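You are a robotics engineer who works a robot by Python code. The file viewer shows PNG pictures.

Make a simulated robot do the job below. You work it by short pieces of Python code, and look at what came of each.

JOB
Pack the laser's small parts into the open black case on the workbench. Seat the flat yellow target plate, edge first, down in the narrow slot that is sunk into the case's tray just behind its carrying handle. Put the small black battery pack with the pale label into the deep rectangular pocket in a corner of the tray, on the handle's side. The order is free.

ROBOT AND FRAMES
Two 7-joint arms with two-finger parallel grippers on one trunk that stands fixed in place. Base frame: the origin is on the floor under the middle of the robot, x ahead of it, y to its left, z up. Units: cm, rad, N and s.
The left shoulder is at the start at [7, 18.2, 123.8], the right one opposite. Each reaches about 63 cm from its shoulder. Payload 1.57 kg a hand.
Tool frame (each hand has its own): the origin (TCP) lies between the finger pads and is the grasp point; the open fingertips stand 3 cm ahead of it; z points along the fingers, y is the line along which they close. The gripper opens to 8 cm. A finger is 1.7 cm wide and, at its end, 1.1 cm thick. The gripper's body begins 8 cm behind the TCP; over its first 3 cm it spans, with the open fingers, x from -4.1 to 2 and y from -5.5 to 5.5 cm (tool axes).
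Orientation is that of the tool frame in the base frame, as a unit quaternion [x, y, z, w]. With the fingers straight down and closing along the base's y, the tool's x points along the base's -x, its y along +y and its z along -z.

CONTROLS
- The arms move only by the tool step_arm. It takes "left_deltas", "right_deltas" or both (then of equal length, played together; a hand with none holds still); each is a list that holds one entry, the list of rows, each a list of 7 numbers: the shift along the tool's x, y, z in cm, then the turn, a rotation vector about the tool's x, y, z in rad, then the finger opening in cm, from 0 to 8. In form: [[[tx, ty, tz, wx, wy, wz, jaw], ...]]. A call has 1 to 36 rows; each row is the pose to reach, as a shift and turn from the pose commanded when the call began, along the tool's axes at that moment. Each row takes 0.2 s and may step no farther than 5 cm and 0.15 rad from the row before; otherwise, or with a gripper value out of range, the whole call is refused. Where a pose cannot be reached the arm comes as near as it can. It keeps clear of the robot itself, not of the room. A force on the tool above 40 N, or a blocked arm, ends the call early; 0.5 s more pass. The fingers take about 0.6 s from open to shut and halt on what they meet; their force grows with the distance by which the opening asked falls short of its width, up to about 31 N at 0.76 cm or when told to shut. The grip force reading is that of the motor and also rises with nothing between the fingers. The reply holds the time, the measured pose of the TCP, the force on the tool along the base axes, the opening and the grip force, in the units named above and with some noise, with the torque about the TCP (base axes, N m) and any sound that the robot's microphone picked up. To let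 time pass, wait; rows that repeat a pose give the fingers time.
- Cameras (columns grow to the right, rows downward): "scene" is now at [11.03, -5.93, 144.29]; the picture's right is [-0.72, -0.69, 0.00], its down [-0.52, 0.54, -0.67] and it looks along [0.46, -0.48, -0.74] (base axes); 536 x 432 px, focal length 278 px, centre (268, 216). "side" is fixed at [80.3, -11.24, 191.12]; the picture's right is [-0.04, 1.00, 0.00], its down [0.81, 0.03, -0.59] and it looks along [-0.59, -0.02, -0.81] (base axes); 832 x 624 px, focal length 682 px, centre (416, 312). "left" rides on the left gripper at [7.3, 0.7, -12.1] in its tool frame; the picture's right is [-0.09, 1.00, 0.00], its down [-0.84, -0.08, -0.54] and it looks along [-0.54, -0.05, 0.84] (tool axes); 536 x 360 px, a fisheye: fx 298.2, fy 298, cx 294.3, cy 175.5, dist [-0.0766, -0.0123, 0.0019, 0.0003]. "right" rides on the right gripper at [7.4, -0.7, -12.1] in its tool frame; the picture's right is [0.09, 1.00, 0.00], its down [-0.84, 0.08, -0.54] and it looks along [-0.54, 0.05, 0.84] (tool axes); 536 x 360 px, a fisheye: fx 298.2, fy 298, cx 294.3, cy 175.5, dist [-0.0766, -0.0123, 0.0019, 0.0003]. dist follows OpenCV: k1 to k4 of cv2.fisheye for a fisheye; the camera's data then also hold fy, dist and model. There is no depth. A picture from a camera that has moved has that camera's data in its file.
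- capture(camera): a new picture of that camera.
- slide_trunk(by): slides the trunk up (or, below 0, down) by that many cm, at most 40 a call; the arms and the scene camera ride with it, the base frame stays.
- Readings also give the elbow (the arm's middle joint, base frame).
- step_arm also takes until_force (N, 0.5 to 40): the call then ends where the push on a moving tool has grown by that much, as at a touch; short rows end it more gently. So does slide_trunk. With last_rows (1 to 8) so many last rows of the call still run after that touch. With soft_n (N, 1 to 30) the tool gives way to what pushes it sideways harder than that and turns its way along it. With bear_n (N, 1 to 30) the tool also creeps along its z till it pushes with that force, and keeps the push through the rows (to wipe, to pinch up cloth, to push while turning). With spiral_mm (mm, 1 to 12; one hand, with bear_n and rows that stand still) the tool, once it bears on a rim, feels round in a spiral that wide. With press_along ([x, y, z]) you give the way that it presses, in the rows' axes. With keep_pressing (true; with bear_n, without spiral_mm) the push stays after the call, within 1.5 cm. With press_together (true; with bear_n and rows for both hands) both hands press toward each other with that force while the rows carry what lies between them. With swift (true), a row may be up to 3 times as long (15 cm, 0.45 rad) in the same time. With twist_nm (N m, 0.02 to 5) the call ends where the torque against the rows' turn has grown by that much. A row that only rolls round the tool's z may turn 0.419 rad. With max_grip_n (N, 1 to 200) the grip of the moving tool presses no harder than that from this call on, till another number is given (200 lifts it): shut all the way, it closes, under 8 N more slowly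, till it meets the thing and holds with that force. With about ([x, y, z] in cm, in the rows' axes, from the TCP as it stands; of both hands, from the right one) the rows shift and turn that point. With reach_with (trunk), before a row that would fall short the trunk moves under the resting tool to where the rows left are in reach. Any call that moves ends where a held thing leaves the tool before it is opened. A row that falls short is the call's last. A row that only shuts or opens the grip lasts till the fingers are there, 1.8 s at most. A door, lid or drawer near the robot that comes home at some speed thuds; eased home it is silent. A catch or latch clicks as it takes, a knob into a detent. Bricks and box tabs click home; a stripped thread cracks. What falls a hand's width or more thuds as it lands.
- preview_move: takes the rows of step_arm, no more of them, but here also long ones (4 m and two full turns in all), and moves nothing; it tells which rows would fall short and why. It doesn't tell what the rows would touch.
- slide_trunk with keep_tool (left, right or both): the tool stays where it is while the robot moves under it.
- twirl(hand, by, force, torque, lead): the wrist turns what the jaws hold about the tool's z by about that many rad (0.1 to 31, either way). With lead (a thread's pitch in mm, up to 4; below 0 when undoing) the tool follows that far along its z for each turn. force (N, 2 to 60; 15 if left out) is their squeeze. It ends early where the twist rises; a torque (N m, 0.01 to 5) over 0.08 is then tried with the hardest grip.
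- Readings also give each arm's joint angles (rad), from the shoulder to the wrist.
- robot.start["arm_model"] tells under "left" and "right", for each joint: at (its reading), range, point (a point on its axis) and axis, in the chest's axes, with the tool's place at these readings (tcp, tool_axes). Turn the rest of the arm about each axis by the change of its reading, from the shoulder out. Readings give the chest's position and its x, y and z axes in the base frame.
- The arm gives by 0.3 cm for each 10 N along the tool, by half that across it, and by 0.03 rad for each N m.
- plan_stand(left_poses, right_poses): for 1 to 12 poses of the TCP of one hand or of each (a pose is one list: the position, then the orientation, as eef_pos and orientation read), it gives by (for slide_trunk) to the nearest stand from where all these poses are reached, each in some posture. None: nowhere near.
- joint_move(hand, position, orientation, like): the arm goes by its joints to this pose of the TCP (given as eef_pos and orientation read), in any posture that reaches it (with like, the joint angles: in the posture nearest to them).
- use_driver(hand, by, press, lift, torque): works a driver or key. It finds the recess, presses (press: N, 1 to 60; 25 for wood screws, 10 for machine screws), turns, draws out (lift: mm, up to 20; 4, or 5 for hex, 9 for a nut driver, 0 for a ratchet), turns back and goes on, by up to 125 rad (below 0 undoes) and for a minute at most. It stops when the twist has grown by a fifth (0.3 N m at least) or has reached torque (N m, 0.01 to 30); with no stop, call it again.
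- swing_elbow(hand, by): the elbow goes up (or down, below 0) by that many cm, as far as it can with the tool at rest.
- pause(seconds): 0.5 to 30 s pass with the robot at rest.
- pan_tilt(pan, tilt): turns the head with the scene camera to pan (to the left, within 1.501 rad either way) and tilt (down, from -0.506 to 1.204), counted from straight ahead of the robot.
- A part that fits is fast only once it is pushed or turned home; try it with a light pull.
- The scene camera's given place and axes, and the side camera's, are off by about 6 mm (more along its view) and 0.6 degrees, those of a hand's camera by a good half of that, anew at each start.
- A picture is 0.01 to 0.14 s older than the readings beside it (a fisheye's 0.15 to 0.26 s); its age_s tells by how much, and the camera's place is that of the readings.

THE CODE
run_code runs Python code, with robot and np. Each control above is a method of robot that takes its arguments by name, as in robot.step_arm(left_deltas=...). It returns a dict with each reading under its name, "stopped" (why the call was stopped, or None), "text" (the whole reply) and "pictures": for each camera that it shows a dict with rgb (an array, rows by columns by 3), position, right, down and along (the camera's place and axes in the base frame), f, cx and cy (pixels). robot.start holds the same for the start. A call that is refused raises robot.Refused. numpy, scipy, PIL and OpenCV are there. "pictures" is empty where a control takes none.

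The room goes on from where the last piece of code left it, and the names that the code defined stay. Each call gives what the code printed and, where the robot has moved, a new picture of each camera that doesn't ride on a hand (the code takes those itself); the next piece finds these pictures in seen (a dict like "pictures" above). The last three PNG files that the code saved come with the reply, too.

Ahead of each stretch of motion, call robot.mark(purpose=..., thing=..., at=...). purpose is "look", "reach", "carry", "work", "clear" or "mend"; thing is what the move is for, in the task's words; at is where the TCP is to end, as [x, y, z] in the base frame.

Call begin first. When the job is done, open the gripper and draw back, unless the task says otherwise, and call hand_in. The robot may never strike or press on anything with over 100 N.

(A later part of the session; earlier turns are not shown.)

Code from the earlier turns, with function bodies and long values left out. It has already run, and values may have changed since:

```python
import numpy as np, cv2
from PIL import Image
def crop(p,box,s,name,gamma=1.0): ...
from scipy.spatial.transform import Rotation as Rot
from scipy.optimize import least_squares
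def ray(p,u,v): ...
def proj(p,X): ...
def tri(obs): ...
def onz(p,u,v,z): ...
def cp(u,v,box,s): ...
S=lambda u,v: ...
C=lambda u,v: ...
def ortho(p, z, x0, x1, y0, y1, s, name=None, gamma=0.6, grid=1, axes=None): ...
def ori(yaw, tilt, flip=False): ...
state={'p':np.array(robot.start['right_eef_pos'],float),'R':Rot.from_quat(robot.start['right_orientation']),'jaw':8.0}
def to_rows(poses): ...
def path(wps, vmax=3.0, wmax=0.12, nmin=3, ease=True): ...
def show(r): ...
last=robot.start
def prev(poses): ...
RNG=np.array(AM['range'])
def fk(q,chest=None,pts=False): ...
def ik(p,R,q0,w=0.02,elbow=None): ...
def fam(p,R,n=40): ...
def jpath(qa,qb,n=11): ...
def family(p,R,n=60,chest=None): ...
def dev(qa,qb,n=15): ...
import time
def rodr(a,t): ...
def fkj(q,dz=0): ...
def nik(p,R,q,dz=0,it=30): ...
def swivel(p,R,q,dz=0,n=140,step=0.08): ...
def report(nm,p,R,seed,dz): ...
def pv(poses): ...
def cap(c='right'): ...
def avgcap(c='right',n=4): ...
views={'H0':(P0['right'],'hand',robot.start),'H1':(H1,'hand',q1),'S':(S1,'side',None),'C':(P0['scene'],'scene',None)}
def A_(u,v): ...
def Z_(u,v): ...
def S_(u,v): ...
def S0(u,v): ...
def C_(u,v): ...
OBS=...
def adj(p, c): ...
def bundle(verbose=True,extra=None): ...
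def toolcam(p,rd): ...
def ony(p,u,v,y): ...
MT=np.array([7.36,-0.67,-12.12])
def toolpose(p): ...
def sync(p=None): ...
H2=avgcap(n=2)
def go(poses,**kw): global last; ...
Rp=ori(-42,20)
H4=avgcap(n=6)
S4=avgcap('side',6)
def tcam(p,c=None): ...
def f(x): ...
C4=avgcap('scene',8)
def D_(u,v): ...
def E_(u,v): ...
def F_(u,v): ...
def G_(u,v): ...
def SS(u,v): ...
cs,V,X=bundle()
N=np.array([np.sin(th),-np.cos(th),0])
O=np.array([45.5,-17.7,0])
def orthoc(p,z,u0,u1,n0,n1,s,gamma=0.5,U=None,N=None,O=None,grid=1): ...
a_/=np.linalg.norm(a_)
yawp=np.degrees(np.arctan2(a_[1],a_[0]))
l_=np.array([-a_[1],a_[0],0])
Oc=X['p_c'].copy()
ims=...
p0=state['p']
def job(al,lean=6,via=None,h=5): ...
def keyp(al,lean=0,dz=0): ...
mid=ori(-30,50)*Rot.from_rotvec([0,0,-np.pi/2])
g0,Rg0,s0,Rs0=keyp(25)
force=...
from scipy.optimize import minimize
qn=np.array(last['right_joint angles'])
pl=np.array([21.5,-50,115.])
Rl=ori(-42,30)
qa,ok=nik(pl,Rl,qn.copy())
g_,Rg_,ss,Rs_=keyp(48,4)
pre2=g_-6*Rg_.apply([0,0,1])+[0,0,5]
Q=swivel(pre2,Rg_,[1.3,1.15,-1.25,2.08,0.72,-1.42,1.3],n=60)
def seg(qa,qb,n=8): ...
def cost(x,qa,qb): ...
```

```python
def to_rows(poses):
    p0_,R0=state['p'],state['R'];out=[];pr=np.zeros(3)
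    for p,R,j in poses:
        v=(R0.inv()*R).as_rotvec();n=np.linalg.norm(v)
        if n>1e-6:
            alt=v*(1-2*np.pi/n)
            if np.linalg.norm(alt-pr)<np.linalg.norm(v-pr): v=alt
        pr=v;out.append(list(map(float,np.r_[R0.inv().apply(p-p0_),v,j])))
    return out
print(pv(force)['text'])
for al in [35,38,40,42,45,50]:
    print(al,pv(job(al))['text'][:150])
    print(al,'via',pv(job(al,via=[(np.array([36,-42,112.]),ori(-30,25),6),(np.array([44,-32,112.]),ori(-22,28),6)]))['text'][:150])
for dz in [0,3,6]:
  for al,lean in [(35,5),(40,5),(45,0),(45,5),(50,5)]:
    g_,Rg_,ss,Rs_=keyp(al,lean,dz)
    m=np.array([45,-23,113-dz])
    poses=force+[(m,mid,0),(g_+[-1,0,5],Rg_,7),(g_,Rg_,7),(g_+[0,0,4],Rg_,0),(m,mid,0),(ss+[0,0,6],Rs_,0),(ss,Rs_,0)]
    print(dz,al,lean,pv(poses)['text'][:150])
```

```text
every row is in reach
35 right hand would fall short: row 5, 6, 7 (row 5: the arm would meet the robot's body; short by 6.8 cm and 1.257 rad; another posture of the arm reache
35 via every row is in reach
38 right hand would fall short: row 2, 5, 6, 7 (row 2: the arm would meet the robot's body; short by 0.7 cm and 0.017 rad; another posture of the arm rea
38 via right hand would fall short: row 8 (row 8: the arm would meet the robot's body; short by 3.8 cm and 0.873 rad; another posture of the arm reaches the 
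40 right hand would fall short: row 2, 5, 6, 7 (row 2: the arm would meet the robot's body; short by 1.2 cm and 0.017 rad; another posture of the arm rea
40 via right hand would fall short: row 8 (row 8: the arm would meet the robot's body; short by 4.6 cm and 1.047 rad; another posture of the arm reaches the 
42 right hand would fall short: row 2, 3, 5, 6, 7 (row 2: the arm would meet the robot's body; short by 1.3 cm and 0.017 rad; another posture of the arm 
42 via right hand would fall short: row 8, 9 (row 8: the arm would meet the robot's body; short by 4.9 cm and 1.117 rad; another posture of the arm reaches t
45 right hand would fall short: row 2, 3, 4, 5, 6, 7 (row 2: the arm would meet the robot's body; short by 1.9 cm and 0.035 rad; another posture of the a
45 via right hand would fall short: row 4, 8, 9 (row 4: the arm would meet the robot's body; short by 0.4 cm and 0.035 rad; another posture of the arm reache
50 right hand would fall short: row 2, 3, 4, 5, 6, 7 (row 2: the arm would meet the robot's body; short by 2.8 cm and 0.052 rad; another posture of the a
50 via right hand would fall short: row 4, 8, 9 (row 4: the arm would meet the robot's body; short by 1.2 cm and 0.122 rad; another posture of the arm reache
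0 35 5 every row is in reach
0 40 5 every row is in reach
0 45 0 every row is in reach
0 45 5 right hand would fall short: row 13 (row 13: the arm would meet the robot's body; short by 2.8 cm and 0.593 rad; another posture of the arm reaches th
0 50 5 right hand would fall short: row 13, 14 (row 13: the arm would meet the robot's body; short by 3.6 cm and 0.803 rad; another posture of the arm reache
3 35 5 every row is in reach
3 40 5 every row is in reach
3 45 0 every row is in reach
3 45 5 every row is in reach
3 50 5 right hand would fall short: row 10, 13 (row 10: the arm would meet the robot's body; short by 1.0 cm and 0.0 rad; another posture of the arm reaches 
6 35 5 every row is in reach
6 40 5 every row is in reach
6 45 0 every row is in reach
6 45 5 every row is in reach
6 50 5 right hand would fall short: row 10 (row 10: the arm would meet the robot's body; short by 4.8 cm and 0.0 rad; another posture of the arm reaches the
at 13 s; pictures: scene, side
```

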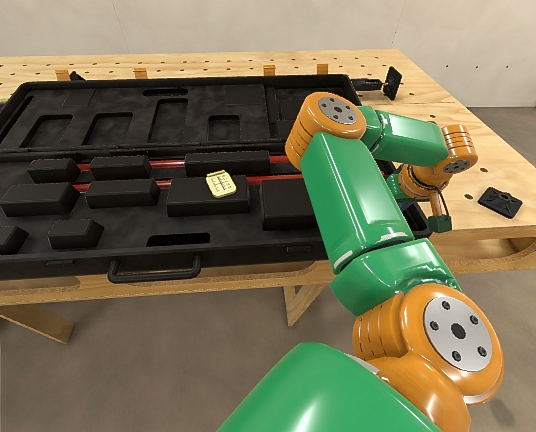

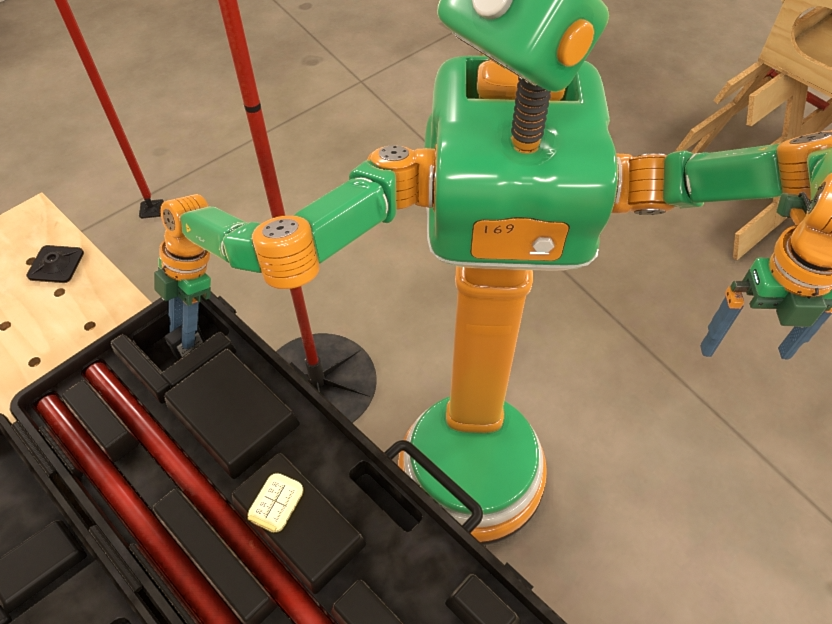

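```python
for al,lean in [(42,6),(45,0),(45,5),(45,10),(48,5),(50,5),(45,15)]:
    g_,Rg_,_,_=keyp(al,lean,0);_,_,ss,Rs_=keyp(al,lean,6)
    m=np.array([45,-23,113]);zz=Rg_.apply([0,0,1])
    poses=force+[(m,mid,0),(g_-4*zz+[0,0,3],Rg_,7),(g_,Rg_,7),(m-[0,0,7],mid,0),(ss+[0,0,6],Rs_,0),(ss,Rs_,0),(ss-6*Rs_.apply([0,0,1])+[0,0,2],Rs_,0)]
    print(al,lean,pv(poses)['text'][:150])
pl=np.array([21.5,-50,112.]);Rl=ori(-42,24)
Q=swivel(pl,Rl,qn,n=60)
for q in Q[::3]: print(q.round(2),fkj(q)[3][3].round(0))
```

```text
42 6 right hand would fall short: row 14 (row 14: the arm would meet the robot's body; short by 1.0 cm and 0.0 rad; another posture of the arm reaches the 
45 0 right hand would fall short: row 14 (row 14: the arm would meet the robot's body; short by 0.4 cm and 0.0 rad; another posture of the arm reaches the 
45 5 right hand would fall short: row 14 (row 14: the arm would meet the robot's body; short by 1.5 cm and 0.0 rad; another posture of the arm reaches the 
45 10 right hand would fall short: row 14 (row 14: the arm would meet the robot's body; short by 2.5 cm and 0.0 rad; another posture of the arm reaches the 
48 5 right hand would fall short: row 14 (row 14: the arm would meet the robot's body; short by 2.1 cm and 0.0 rad; another posture of the arm reaches the 
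50 5 right hand would fall short: row 14 (row 14: the arm would meet the robot's body; short by 2.5 cm and 0.0 rad; another posture of the arm reaches the 
45 15 right hand would fall short: row 14 (row 14: the arm would meet the robot's body; short by 3.4 cm and 0.0 rad; another posture of the arm reaches the 
[0.73 0.75 1.05 1.89 2.93 2.45 2.45] [ 18. -35. 114.]
[0.83 0.71 1.05 1.89 2.77 2.43 2.31] [ 19. -34. 114.]
[0.93 0.66 1.06 1.89 2.61 2.38 2.18] [ 21. -33. 115.]
[1.04 0.61 1.07 1.89 2.45 2.32 2.06] [ 22. -32. 116.]
[1.15 0.56 1.1  1.89 2.3  2.24 1.95] [ 23. -32. 118.]
[1.28 0.51 1.13 1.89 2.17 2.14 1.85] [ 25. -31. 119.]
[1.41 0.46 1.17 1.89 2.04 2.02 1.78] [ 26. -30. 122.]
[1.54 0.41 1.22 1.89 1.92 1.89 1.71] [ 26. -29. 124.]
[1.68 0.37 1.27 1.89 1.81 1.75 1.67] [ 26. -28. 127.]
[1.82 0.33 1.34 1.89 1.71 1.61 1.64] [ 26. -27. 129.]
[1.97 0.3  1.4  1.89 1.62 1.46 1.63] [ 25. -27. 132.]
[2.11 0.29 1.47 1.89 1.52 1.31 1.63] [ 24. -26. 134.]
[2.25 0.28 1.54 1.89 1.42 1.17 1.64] [ 23. -26. 137.]
[2.39 0.28 1.61 1.89 1.31 1.02 1.68] [ 21. -26. 139.]
[2.53 0.29 1.68 1.89 1.19 0.89 1.73] [ 19. -27. 140.]
[2.65 0.3  1.74 1.89 1.05 0.78 1.81] [ 17. -27. 141.]
[2.76 0.33 1.79 1.89 0.9  0.68 1.91] [ 15. -27. 142.]
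[2.86 0.35 1.84 1.89 0.74 0.6  2.02] [ 13. -28. 143.]
[2.95 0.37 1.87 1.89 0.57 0.55 2.15] [ 11. -28. 143.]
[3.02 0.4  1.9  1.89 0.4  0.51 2.29] [ 10. -29. 143.]
[3.09 0.42 1.93 1.89 0.22 0.49 2.44] [  9. -29. 143.]
at 13 s; pictures: scene, side
```

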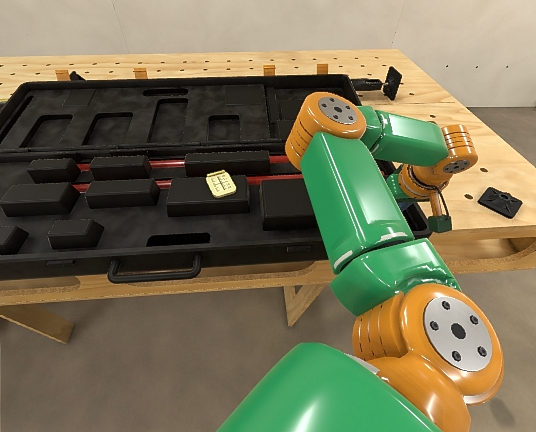

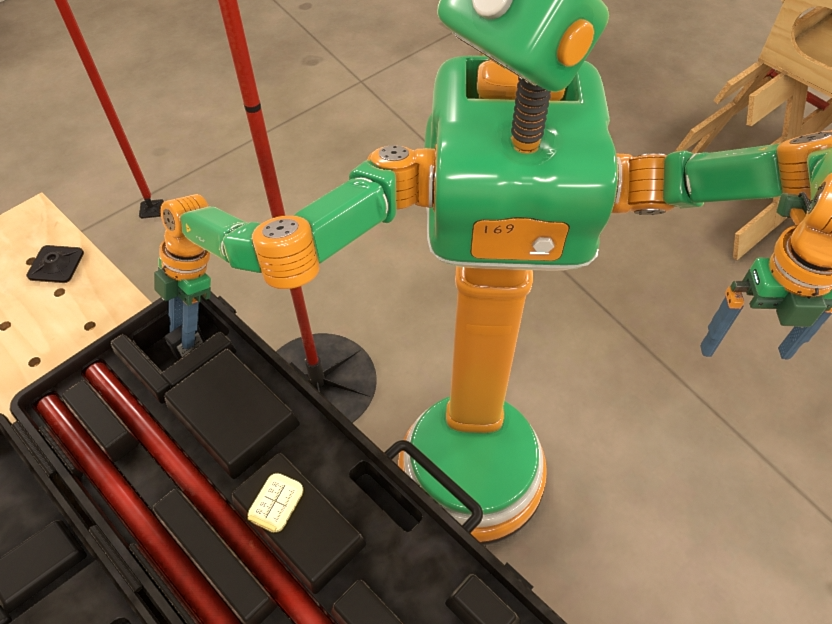

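```python
print(state['p'],toolpose(H4)[0])
state.update(p=np.array([20.0,-51.65,102.6]),R=Rp)
robot.mark(purpose="clear",thing="battery pack",at=[20.0,-51.7,102.6])
r=go([(state['p'],Rp,4.4)])
H5=avgcap(n=2)
crop(H5,(130,0,460,260),3.5,'a.png',0.5)
g_,Rg_,_,_=keyp(45)
robot.mark(purpose="reach",thing="yellow target plate",at=[float(v) for v in g_.round(1)])
r=robot.swing_elbow(hand='right',by=-12);last=r;show(r)
H5b=avgcap(n=2);print(toolpose(H5)[0],toolpose(H5b)[0])
crop(H5b,(130,0,460,260),3.5,'b.png',0.5)
```

```text
[ 19.98 -51.81 102.59] [ 19.83023212 -51.74933214 102.63151197]
stopped None t 14.4
   right_eef_pos [19.96, -51.72, 102.69]
   right_orientation [0.354, 0.919, -0.062, 0.16]
   right_force [-0.9, -0.6, -0.1]
   right_torque [0.02, -0.01, -0.03]
   right_opening 4.41
   right_grasp_force 0.1
   right_joint angles [1.792, 0.48, 1.702, 1.803, 1.789, 1.297, 1.529]
   right_elbow [25.1, -30.33, 127.34]
   chest position [0.3, -0.19, 123.78]
   ["right joints allow a turn about the tool's z of: [1.396, -4.887]"]
   err [-0.04 -0.07  0.09] [ 0.13  0.2  -0.14]
stopped None t 15.7
   right_eef_pos [19.97, -51.74, 102.7]
   right_orientation [0.354, 0.919, -0.063, 0.159]
   right_force [0.1, 0.1, -0.4]
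   right_torque [0.01, 0.01, -0.03]
   right_opening 4.41
   right_grasp_force 0.2
   right_joint angles [1.134, 0.466, 1.48, 1.801, 2.262, 1.866, 1.806]
   right_elbow [23.77, -30.03, 115.93]
   chest position [0.28, -0.19, 123.74]
   []
[ 19.79556105 -51.64187209 102.53786338] [ 19.9166269  -51.61576621 102.56953659]
at 16 s; pictures: scene, side, a.png, b.png
```

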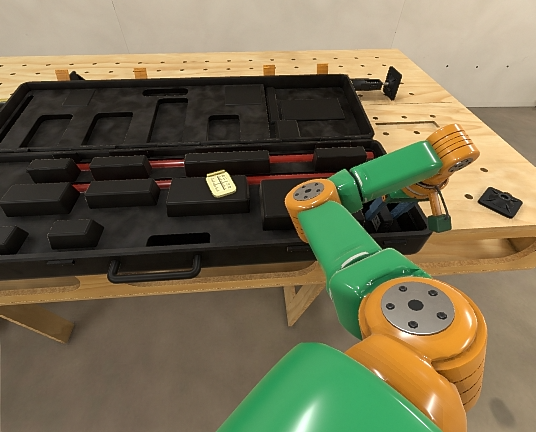

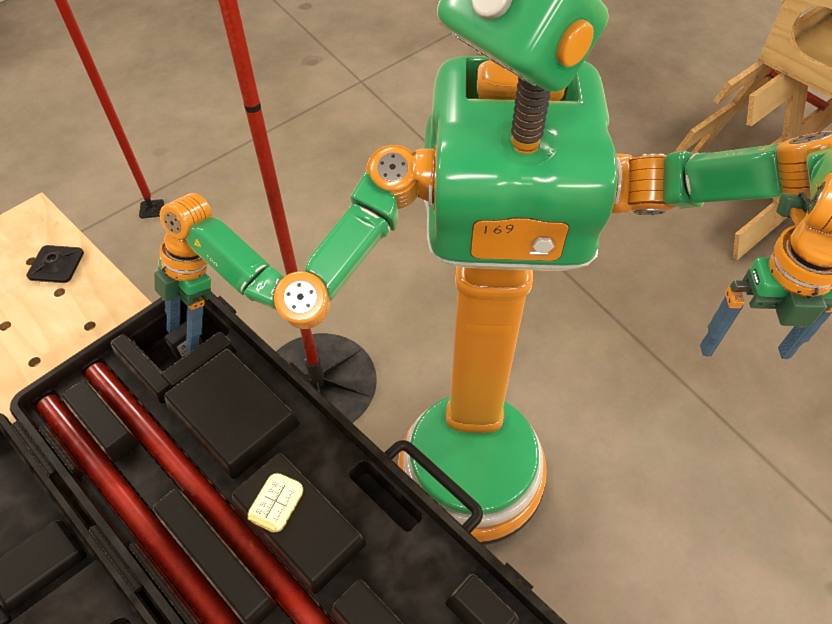

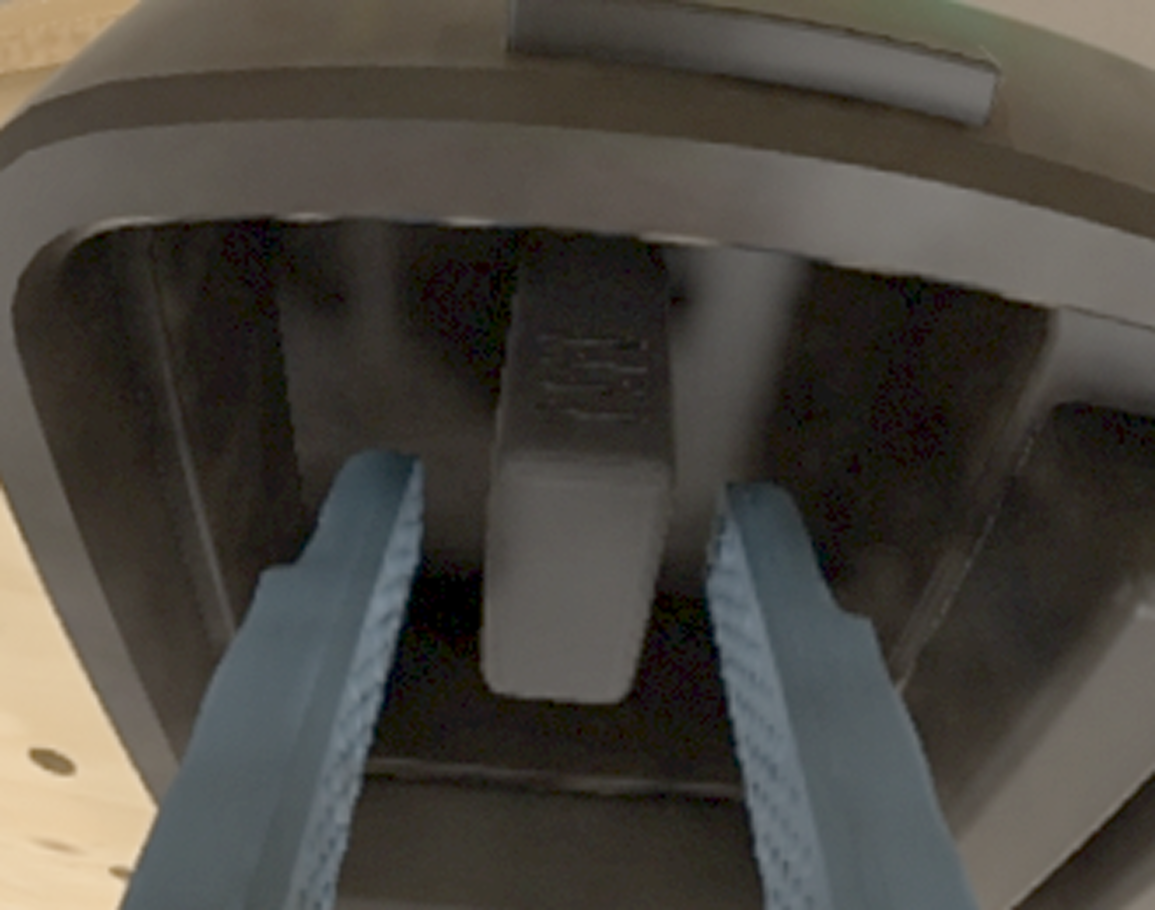

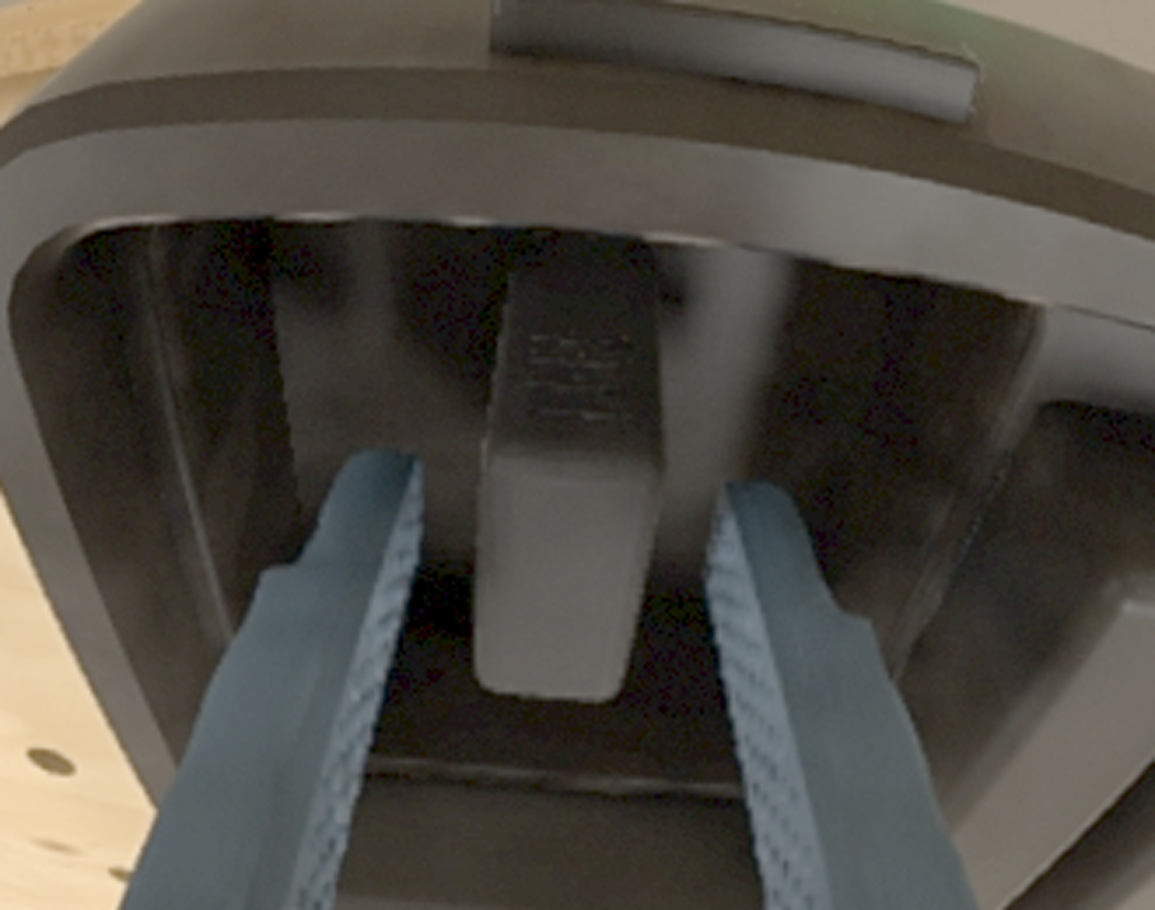

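```python
AL=46
Rg=ori(yawp,AL);zg=Rg.apply([0,0,1])
apex=Oc+a_*(-3.5+1.85)+[0,0,105.3]
g=apex-Rg.apply([0.85,0,2.7]);print(g)
preg=g+[0,0,3.6]-1.0*a_
p0=state['p']
wps=[(p0+[-0.3,0.3,4.5],ori(-42,22),4.6),(p0+[1.5,1.0,9.5],ori(-40,30),5.2),(np.array([32,-41,113.2]),ori(-30,42),6.6),(preg+[-3,-2,1.0],ori(yawp-2,AL),7),(preg,Rg,7.0)]
ps=path(wps,vmax=2.8);print(len(ps))
_,_,ss,Rs_=keyp(AL,7,6)
rest=[(g,Rg,7),(np.array([45,-23,106.]),mid,0),(ss+[0,0,6],Rs_,0),(ss,Rs_,0),(ss+[0,0,6]-N*1.5,ori(-41.7,45,True),0)]
t=pv(ps+rest)['text'];print(t)
for p,R,j in ps[::2]: print(p.round(1),'tip',(p+R.apply([0.85,0,3])).round(1),'cam',(p+R.apply(MT)).round(1))
if t.startswith('every'):
    robot.mark(purpose="reach",thing="yellow target plate",at=[float(v) for v in g.round(1)])
    r=go(ps)
    time.sleep(0.3)
    H6=avgcap(n=4);q6=last;print(toolpose(H6)[0],state['p'])
    crop(H6,(0,0,536,360),2.2,'a.png',0.7)
```

```text
[ 45.66340782 -30.48651679 107.78701643]
17
every row is in reach
[ 19.9 -51.6 103.5] tip [ 20.  -51.8 100.4] cam [ 11.1 -44.7 112.3]
[ 19.8 -51.3 108.1] tip [ 20.1 -51.5 105. ] cam [ 10.7 -44.1 116.3]
[ 22.  -50.4 112.3] tip [ 22.7 -50.9 109.3] cam [ 11.9 -43.  118.9]
[ 25.7 -47.1 112.9] tip [ 26.6 -47.7 110. ] cam [ 14.7 -40.1 118.5]
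[ 30.3 -42.7 113.2] tip [ 31.4 -43.3 110.3] cam [ 18.4 -36.2 117.7]
[ 34.4 -38.8 113.1] tip [ 35.6 -39.4 110.4] cam [ 22.  -32.9 117. ]
[ 38.4 -35.  112.8] tip [ 39.7 -35.6 110.1] cam [ 25.6 -29.7 116.3]
[ 42.5 -31.6 112.2] tip [ 44.  -32.2 109.5] cam [ 29.5 -26.9 115.3]
[ 44.7 -30.1 111.4] tip [ 46.2 -30.7 108.7] cam [ 31.6 -25.8 114.5]
stopped None t 20.9
   right_eef_pos [44.72, -30.15, 111.35]
   right_orientation [0.169, 0.905, -0.07, 0.383]
   right_force [-0.2, -0.9, 0.2]
   right_torque [0.0, -0.02, 0.0]
   right_opening 7.02
   right_grasp_force 0.0
   right_joint angles [0.859, -0.335, 0.602, 2.129, 2.592, 1.803, 2.588]
   right_elbow [23.75, -11.99, 111.55]
   chest position [0.39, 0.19, 123.84]
   ["right joints allow a turn about the tool's z of: [0.0, -5.934]"]
   err [-0.01 -0.02 -0.04] [0.2  0.09 0.01]
[ 44.6648041  -30.12563    111.35111322] [ 44.73043523 -30.12656934 111.38701643]
at 21 s; pictures: scene, side, a.png
```

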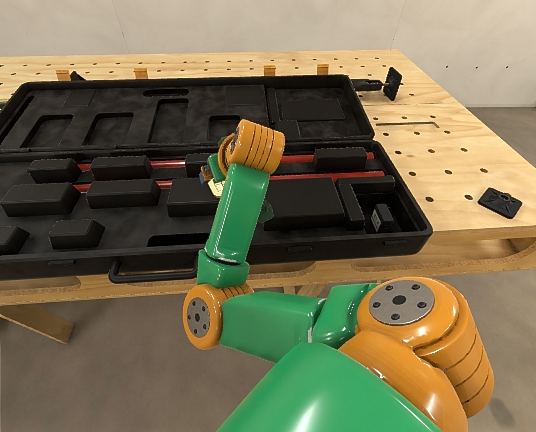

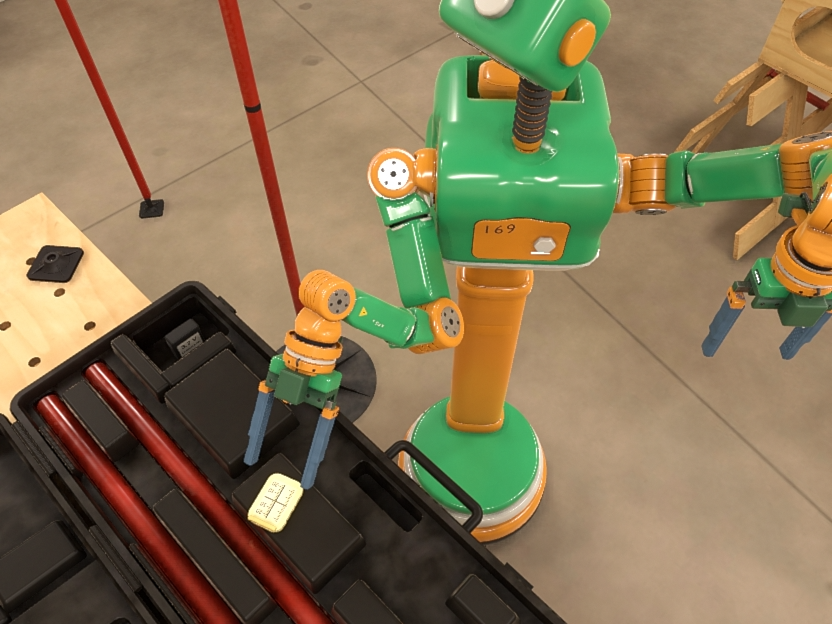

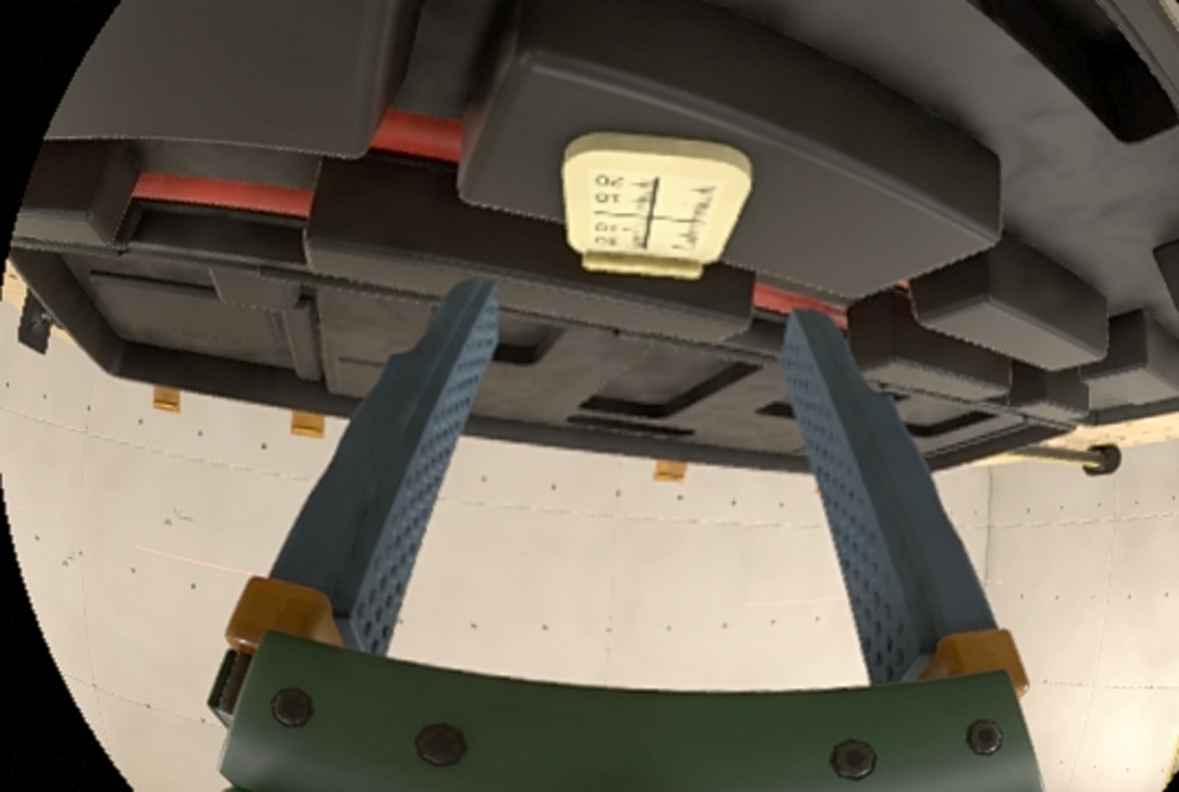

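```python
S6=avgcap('side',6)
crop(H6,(190,10,400,180),6,'a.png',0.8)
crop(S6,(220,400,350,545),7,'b.png',0.7)
H6a=adj(H6,cs['hand'])
for n in ['p_c','p_far','p_near','lip_l','lip_r','blk_nr','blk_nl']:
    print(n,((proj(H6a,X[n])-[190,10]+.5)*6).round(0))
pp,RR=toolpose(H6)
for t in [[.85,-3.5,2.7],[.85,3.5,2.7],[-.85,-3.5,2.7],[-.85,3.5,2.7]]:
    W=pp+RR.apply(t);print(t,((proj(H6a,W)-[190,10]+.5)*6).round(0),((proj(adj(S6,cs['side']),W)-[220,400]+.5)*7).round(0))
```

```text
p_c [635. 563.]
p_far [621. 649.]
p_near [652. 458.]
lip_l [769. 720.]
lip_r [457. 696.]
blk_nr [289. 133.]
blk_nl [1577.  617.]
[0.85, -3.5, 2.7] [242. 695.] [274. 448.]
[0.85, 3.5, 2.7] [1017.  763.] [607. 593.]
[-0.85, -3.5, 2.7] [242. 862.] [226. 476.]
[-0.85, 3.5, 2.7] [982. 923.] [565. 625.]
at 21 s; pictures: a.png, b.png
```

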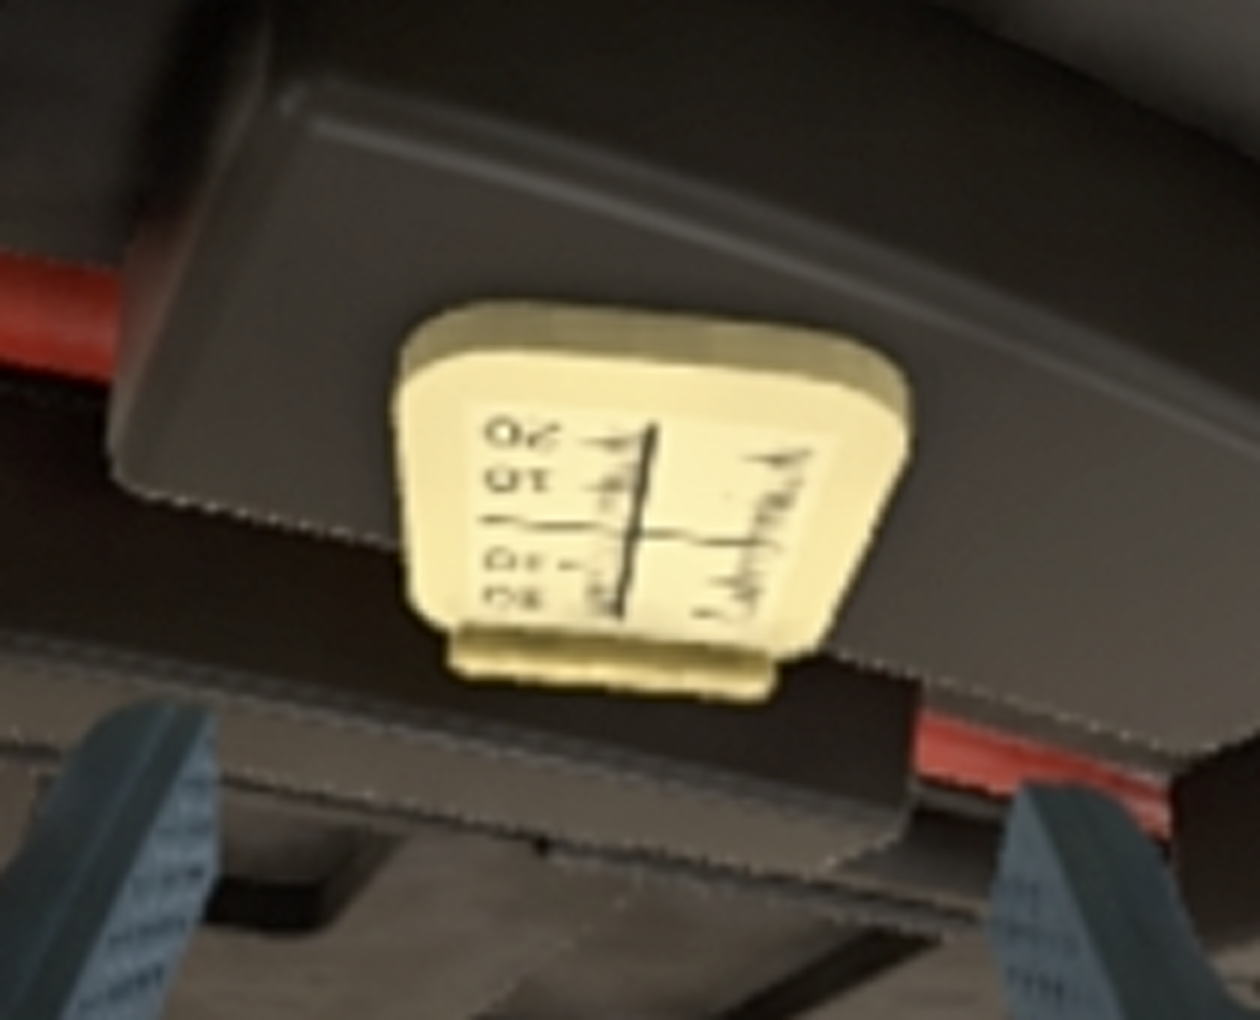

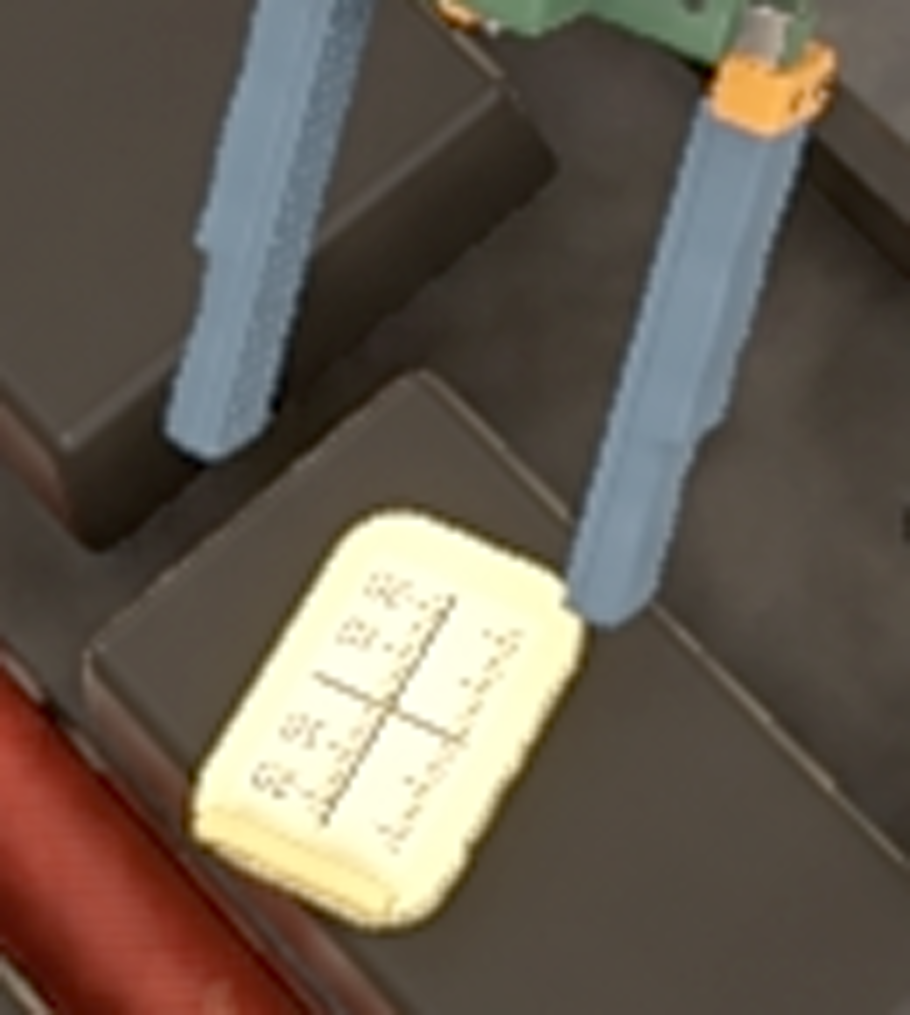

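```python
views['H6']=(H6,'hand',q6)
def J_(u,v): return ('H6',)+cp(u,v,(190,10),6)
def J2(u,v): return ('H6',)+cp(u,v,(0,0),2.2)
OBS['p_c']+=[J_(636,534)];OBS['p_near']+=[J_(654,423)];OBS['p_far']+=[J_(619,620)]
OBS['p_r']+=[J_(478,519)];OBS['lip_l']+=[J_(768,700)];OBS['lip_r']+=[J_(450,672)]
OBS['blk_nr']+=[J_(300,110)]
OBS['slot_fl']+=[J2(1128,143)]
OBS['blk_nl_bot']+=[J2(998,157)]
OBS['blk_fl']+=[J2(850,303)]
tips=[('H6',cp(212,705,(190,10),6),.85,-1,7.0),('H6',cp(218,865,(190,10),6),-.85,-1,7.0),('H6',cp(1025,785,(190,10),6),.85,1,7.0),('H6',cp(990,920,(190,10),6),-.85,1,7.0),
 ('H1',cp(262,147,(180,100),5),.85,-1,6.0),('H1',cp(268,270,(180,100),5),-.85,-1,6.0),('H1',cp(875,200,(180,100),5),.85,1,6.0),('H1',cp(843,325,(180,100),5),-.85,1,6.0)]
cs,V,X=bundle()
TT=tcam(H6,cs['hand'])
def f(x): return np.concatenate([proj(TT,[sx*x[2]/.85+x[3],sy*(o/2+x[1])+x[4],x[0]])-uv for k,uv,sx,sy,o in tips])
s=least_squares(f,[2.7,0,.85,0,0]);print('zt,dy,w,x0,y0',s.x.round(2),s.fun.round(1))
def f2(x): return f(np.r_[x[0],x[1],x[2],0,0])
s=least_squares(f2,[2.7,0,.85]);print(s.x.round(2),s.fun.round(1))
Sa=adj(S6,cs['side']);pp,RR=toolpose(H6)
for (us,vs),(uh,vh) in [((272,415),(212,705)),((215,460),(218,865)),((565,605),(990,920))]:
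    W,e=tri([(Sa,)+cp(us,vs,(220,400),7),(V['H6'],)+cp(uh,vh,(190,10),6)]);print(W,e,RR.inv().apply(W-pp).round(2))
print(onz(V['H6'],*cp(660,360,(190,10),6),X['p_c'][2]))
o,d=ray(V['H6'],*cp(664,309,(190,10),6));e_=onz(V['H6'],*cp(660,360,(190,10),6),X['p_c'][2]);t=((e_-o)@a_)/(d@a_);print(o+t*d)
```

```text
hand [ 0.17 -0.16  0.62] [ 0.38  0.13 -0.07]
side [-0.16 -0.16  0.17] [ 0.21 -0.41 -0.14]
scene [ 0.32 -0.01 -1.12] [0.01 0.33 0.06]
b_nr [ 49.64 -25.01 110.33] [('H1', 0.3), ('H0', 1.2), ('S', 0.5), ('C', 0.7)]
b_nl [ 49.14 -23.04 110.23] [('H1', 0.4), ('H0', 1.2), ('S', 0.4), ('C', 0.5)]
b_fr [ 54.26 -23.77 110.5 ] [('H1', 0.3), ('S', 0.3), ('C', 1.0)]
b_fl [ 53.71 -21.78 110.28] [('H1', 0.9), ('S', 1.7), ('C', 1.4)]
b_bot_nl [ 49.29 -22.93 104.85] [('H1', 0.7), ('H0', 0.8), ('C', 1.8)]
p_c [ 48.57 -31.41 105.54] [('H1', 0.5), ('H0', 0.2), ('S', 0.3), ('H3', 0.1), ('C', 0.5), ('H6', 0.3)]
p_far [ 50.77 -32.27 105.57] [('H1', 0.2), ('H0', 1.0), ('S', 0.4), ('H3', 0.6), ('C', 0.4), ('H6', 0.3)]
p_near [ 46.3  -30.53 105.53] [('H0', 1.1), ('S', 0.6), ('H3', 0.3), ('C', 0.3), ('H6', 0.3)]
p_r [ 47.95 -32.95 105.55] [('H1', 0.8), ('S', 0.6), ('H3', 0.4), ('H6', 0.6)]
p_l [ 49.12 -29.93 105.6 ] [('H1', 0.7), ('S', 1.1), ('H3', 0.7)]
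blk_nl [ 52.17 -20.24 104.76] [('H1', 0.4), ('H0', 2.2), ('S', 0.9), ('C', 0.7), ('H3', 0.4)]
blk_nl_bot [ 52.22 -19.58 101.33] [('H1', 0.2), ('H0', 1.1), ('C', 0.4), ('H3', 0.6), ('H6', 0.4)]
blk_fl [ 57.91 -25.45 104.93] [('H1', 1.1), ('H0', 1.3), ('S', 0.6), ('H6', 2.3)]
blk_nr [ 41.6  -32.16 104.87] [('H0', 0.9), ('S', 0.3), ('H6', 0.4)]
slot_fl [ 50.36 -14.31 101.26] [('H1', 0.8), ('S', 0.4), ('C', 0.5), ('H3', 0.4), ('H6', 1.2)]
slot_nl [ 48.22 -12.29 101.22] [('H1', 0.3), ('S', 0.7), ('H3', 0.7)]
slot_fr [ 42.67 -22.88 101.37] [('H0', 0.4), ('S', 0.3), ('C', 0.5)]
lip_l [ 52.43 -30.8  105.99] [('H3', 0.9), ('H1', 0.8), ('C', 0.5), ('S', 0.8), ('H6', 0.2)]
lip_r [ 51.01 -34.5  105.98] [('H3', 0.5), ('H1', 0.5), ('C', 0.4), ('S', 0.2), ('H6', 0.4)]
zt,dy,w,x0,y0 [ 7.46  1.33  1.02 -2.39  0.31] [ 0.6  1.2 -0.1 -0.3 -0.  -0.6  0.5  1.2  0.3 -0.3 -0.9  0.4 -0.8 -0.5
  0.5 -1.1]
[2.7  0.18 0.76] [-2.5  1.1 -3.1 -0.4 -0.8 -0.6 -0.3  1.2 -0.5 -0.3 -1.6  0.4 -3.9 -0.8
 -2.5 -1.3]
[ 44.37 -33.7  109.02] [0.02, 0.02] [ 0.96 -3.44  2.35]
[ 45.73 -34.28 110.05] [0.03, 0.03] [-0.81 -3.49  2.69]
[ 48.16 -27.55 110.02] [0.03, 0.03] [-0.67  3.66  2.6 ]
[ 45.16 -30.12 105.54]
[ 45.16015779 -30.119591   104.965034  ]
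at 21 s; pictures: none, as the robot has not moved
```

```python
a_=X['p_far']-X['p_near'];a_[2]=0;a_/=np.linalg.norm(a_);yawp=np.degrees(np.arctan2(a_[1],a_[0]));print(yawp);l_=np.array([-a_[1],a_[0],0])
Oc=X['p_c'].copy();Oc[2]=0
Rg=ori(yawp,AL)
apex=Oc+a_*(-3.6+1.9)-0.08*l_+[0,0,104.95]
g=apex-Rg.apply([0.85,0,2.6]);print(g)
p0=state['p']
ps=[]
hs=[3.4,2.9,2.4,1.9,1.4,1.0,0.7,0.5,0.3,0.1,-0.1,-0.3,-0.5,-0.7]
for i,h in enumerate(hs):
    w=min(1,(i+1)/5)
    p=p0*(1-w)+g*w;p[2]=g[2]+h
    ps.append((p,Rg,7.0-0.6*w))
print(pv(ps)['text'])
robot.mark(purpose="reach",thing="yellow target plate",at=[float(v) for v in g.round(1)])
r=go(ps,until_force=2.5)
time.sleep(0.3)
H7=avgcap(n=3);q7=last;print(toolpose(H7)[0],g)
crop(H7,(170,60,430,230),5,'a.png',0.7)
```

```text
-21.256706595016855
[ 45.76505326 -30.40368532 107.36755059]
every row is in reach
STATE FROM MEASURED
stopped stopped in row 12 (right hand): the force on the tool changed by as much as was asked; the commanded pose now lies on the row's line, as far along as the tool got t 23.9
   right_eef_pos [45.77, -30.65, 107.33]
   right_orientation [0.167, 0.905, -0.073, 0.385]
   right_force [-0.5, 0.2, 0.5]
   right_torque [0.03, -0.03, 0.02]
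   right_opening 6.41
   right_grasp_force 0.1
   right_joint angles [0.717, -0.321, 0.613, 2.072, 2.705, 1.653, 2.658]
   right_elbow [22.48, -12.4, 108.79]
   chest position [0.35, -0.05, 123.7]
   ["right joints allow a turn about the tool's z of: [0.0, -5.934]", "stopped in row 12 (right hand): the force on the tool changed by as much as was asked; the commanded pose now lies on the row's line, as far along as the tool got"]
   err [ 0.   -0.25  0.66] [-0.24 -0.05  0.26]
[ 45.71992703 -30.56476285 107.42530179] [ 45.76505326 -30.40368532 107.36755059]
at 24 s; pictures: scene, side, a.png
```

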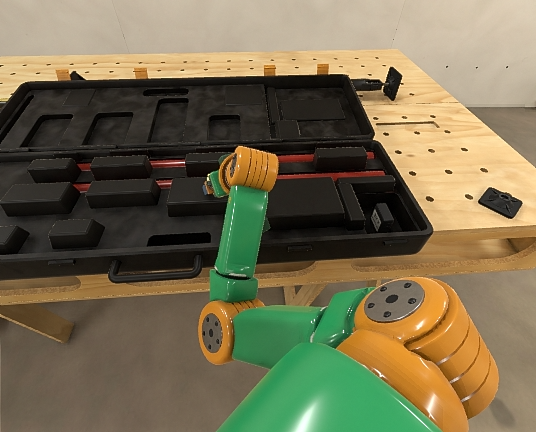

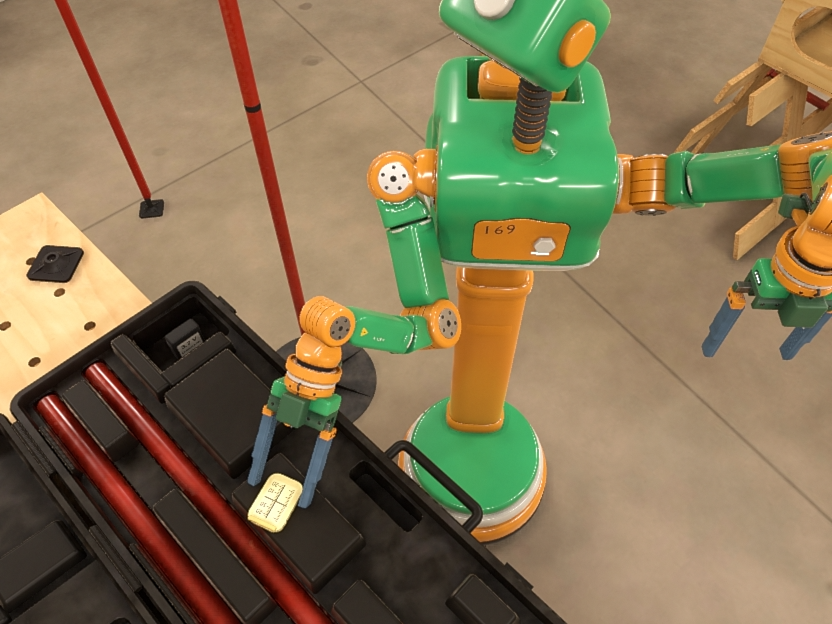

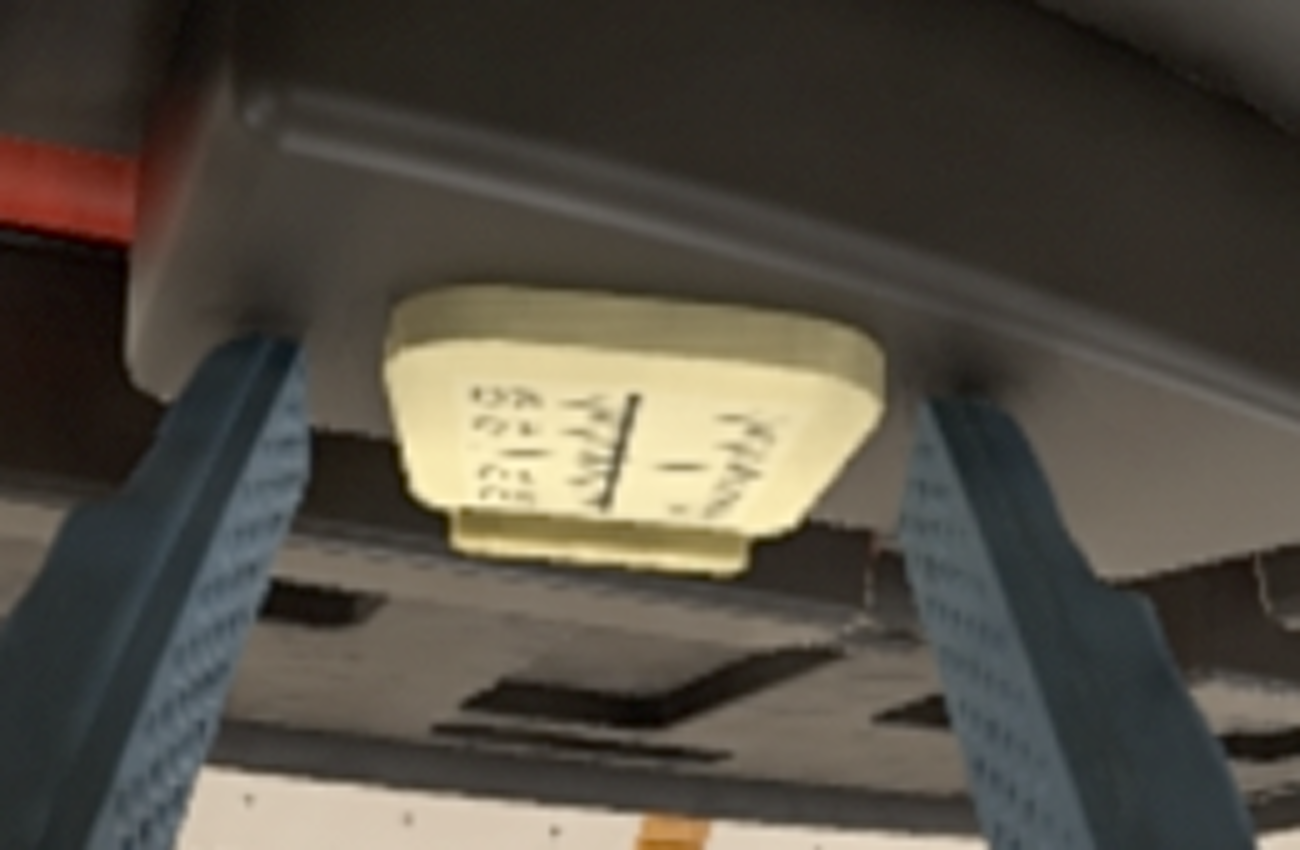

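```python
pc=g.copy();pc[2]=107.40;state.update(p=pc,R=Rg,jaw=6.4)
pg=pc+0.15*l_
r=go([(pg,Rg,5.8),(pg,Rg,5.3),(pg,Rg,4.9),(pg,Rg,0.0)])
time.sleep(0.3)
H8=avgcap(n=3);q8=last;print(toolpose(H8)[0],g)
crop(H8,(170,60,430,230),5,'a.png',0.7)
S8=avgcap('side',4);crop(S8,(220,400,350,545),7,'b.png',0.7)
```

```text
stopped None t 25.2
   right_eef_pos [45.87, -30.43, 107.37]
   right_orientation [0.17, 0.904, -0.072, 0.385]
   right_force [0.8, -0.3, 0.5]
   right_torque [-0.01, 0.01, -0.01]
   right_opening 4.86
   right_grasp_force 30.8
   right_joint angles [0.71, -0.309, 0.592, 2.07, 2.712, 1.663, 2.683]
   right_elbow [22.45, -12.99, 108.63]
   chest position [0.23, 0.12, 123.61]
   ["right joints allow a turn about the tool's z of: [0.0, -5.934]"]
   err [ 0.05 -0.17 -0.03] [-0.01 -0.14 -0.03]
[ 45.79741087 -30.39560474 107.33747583] [ 45.76505326 -30.40368532 107.36755059]
at 25 s; pictures: scene, side, a.png, b.png
```

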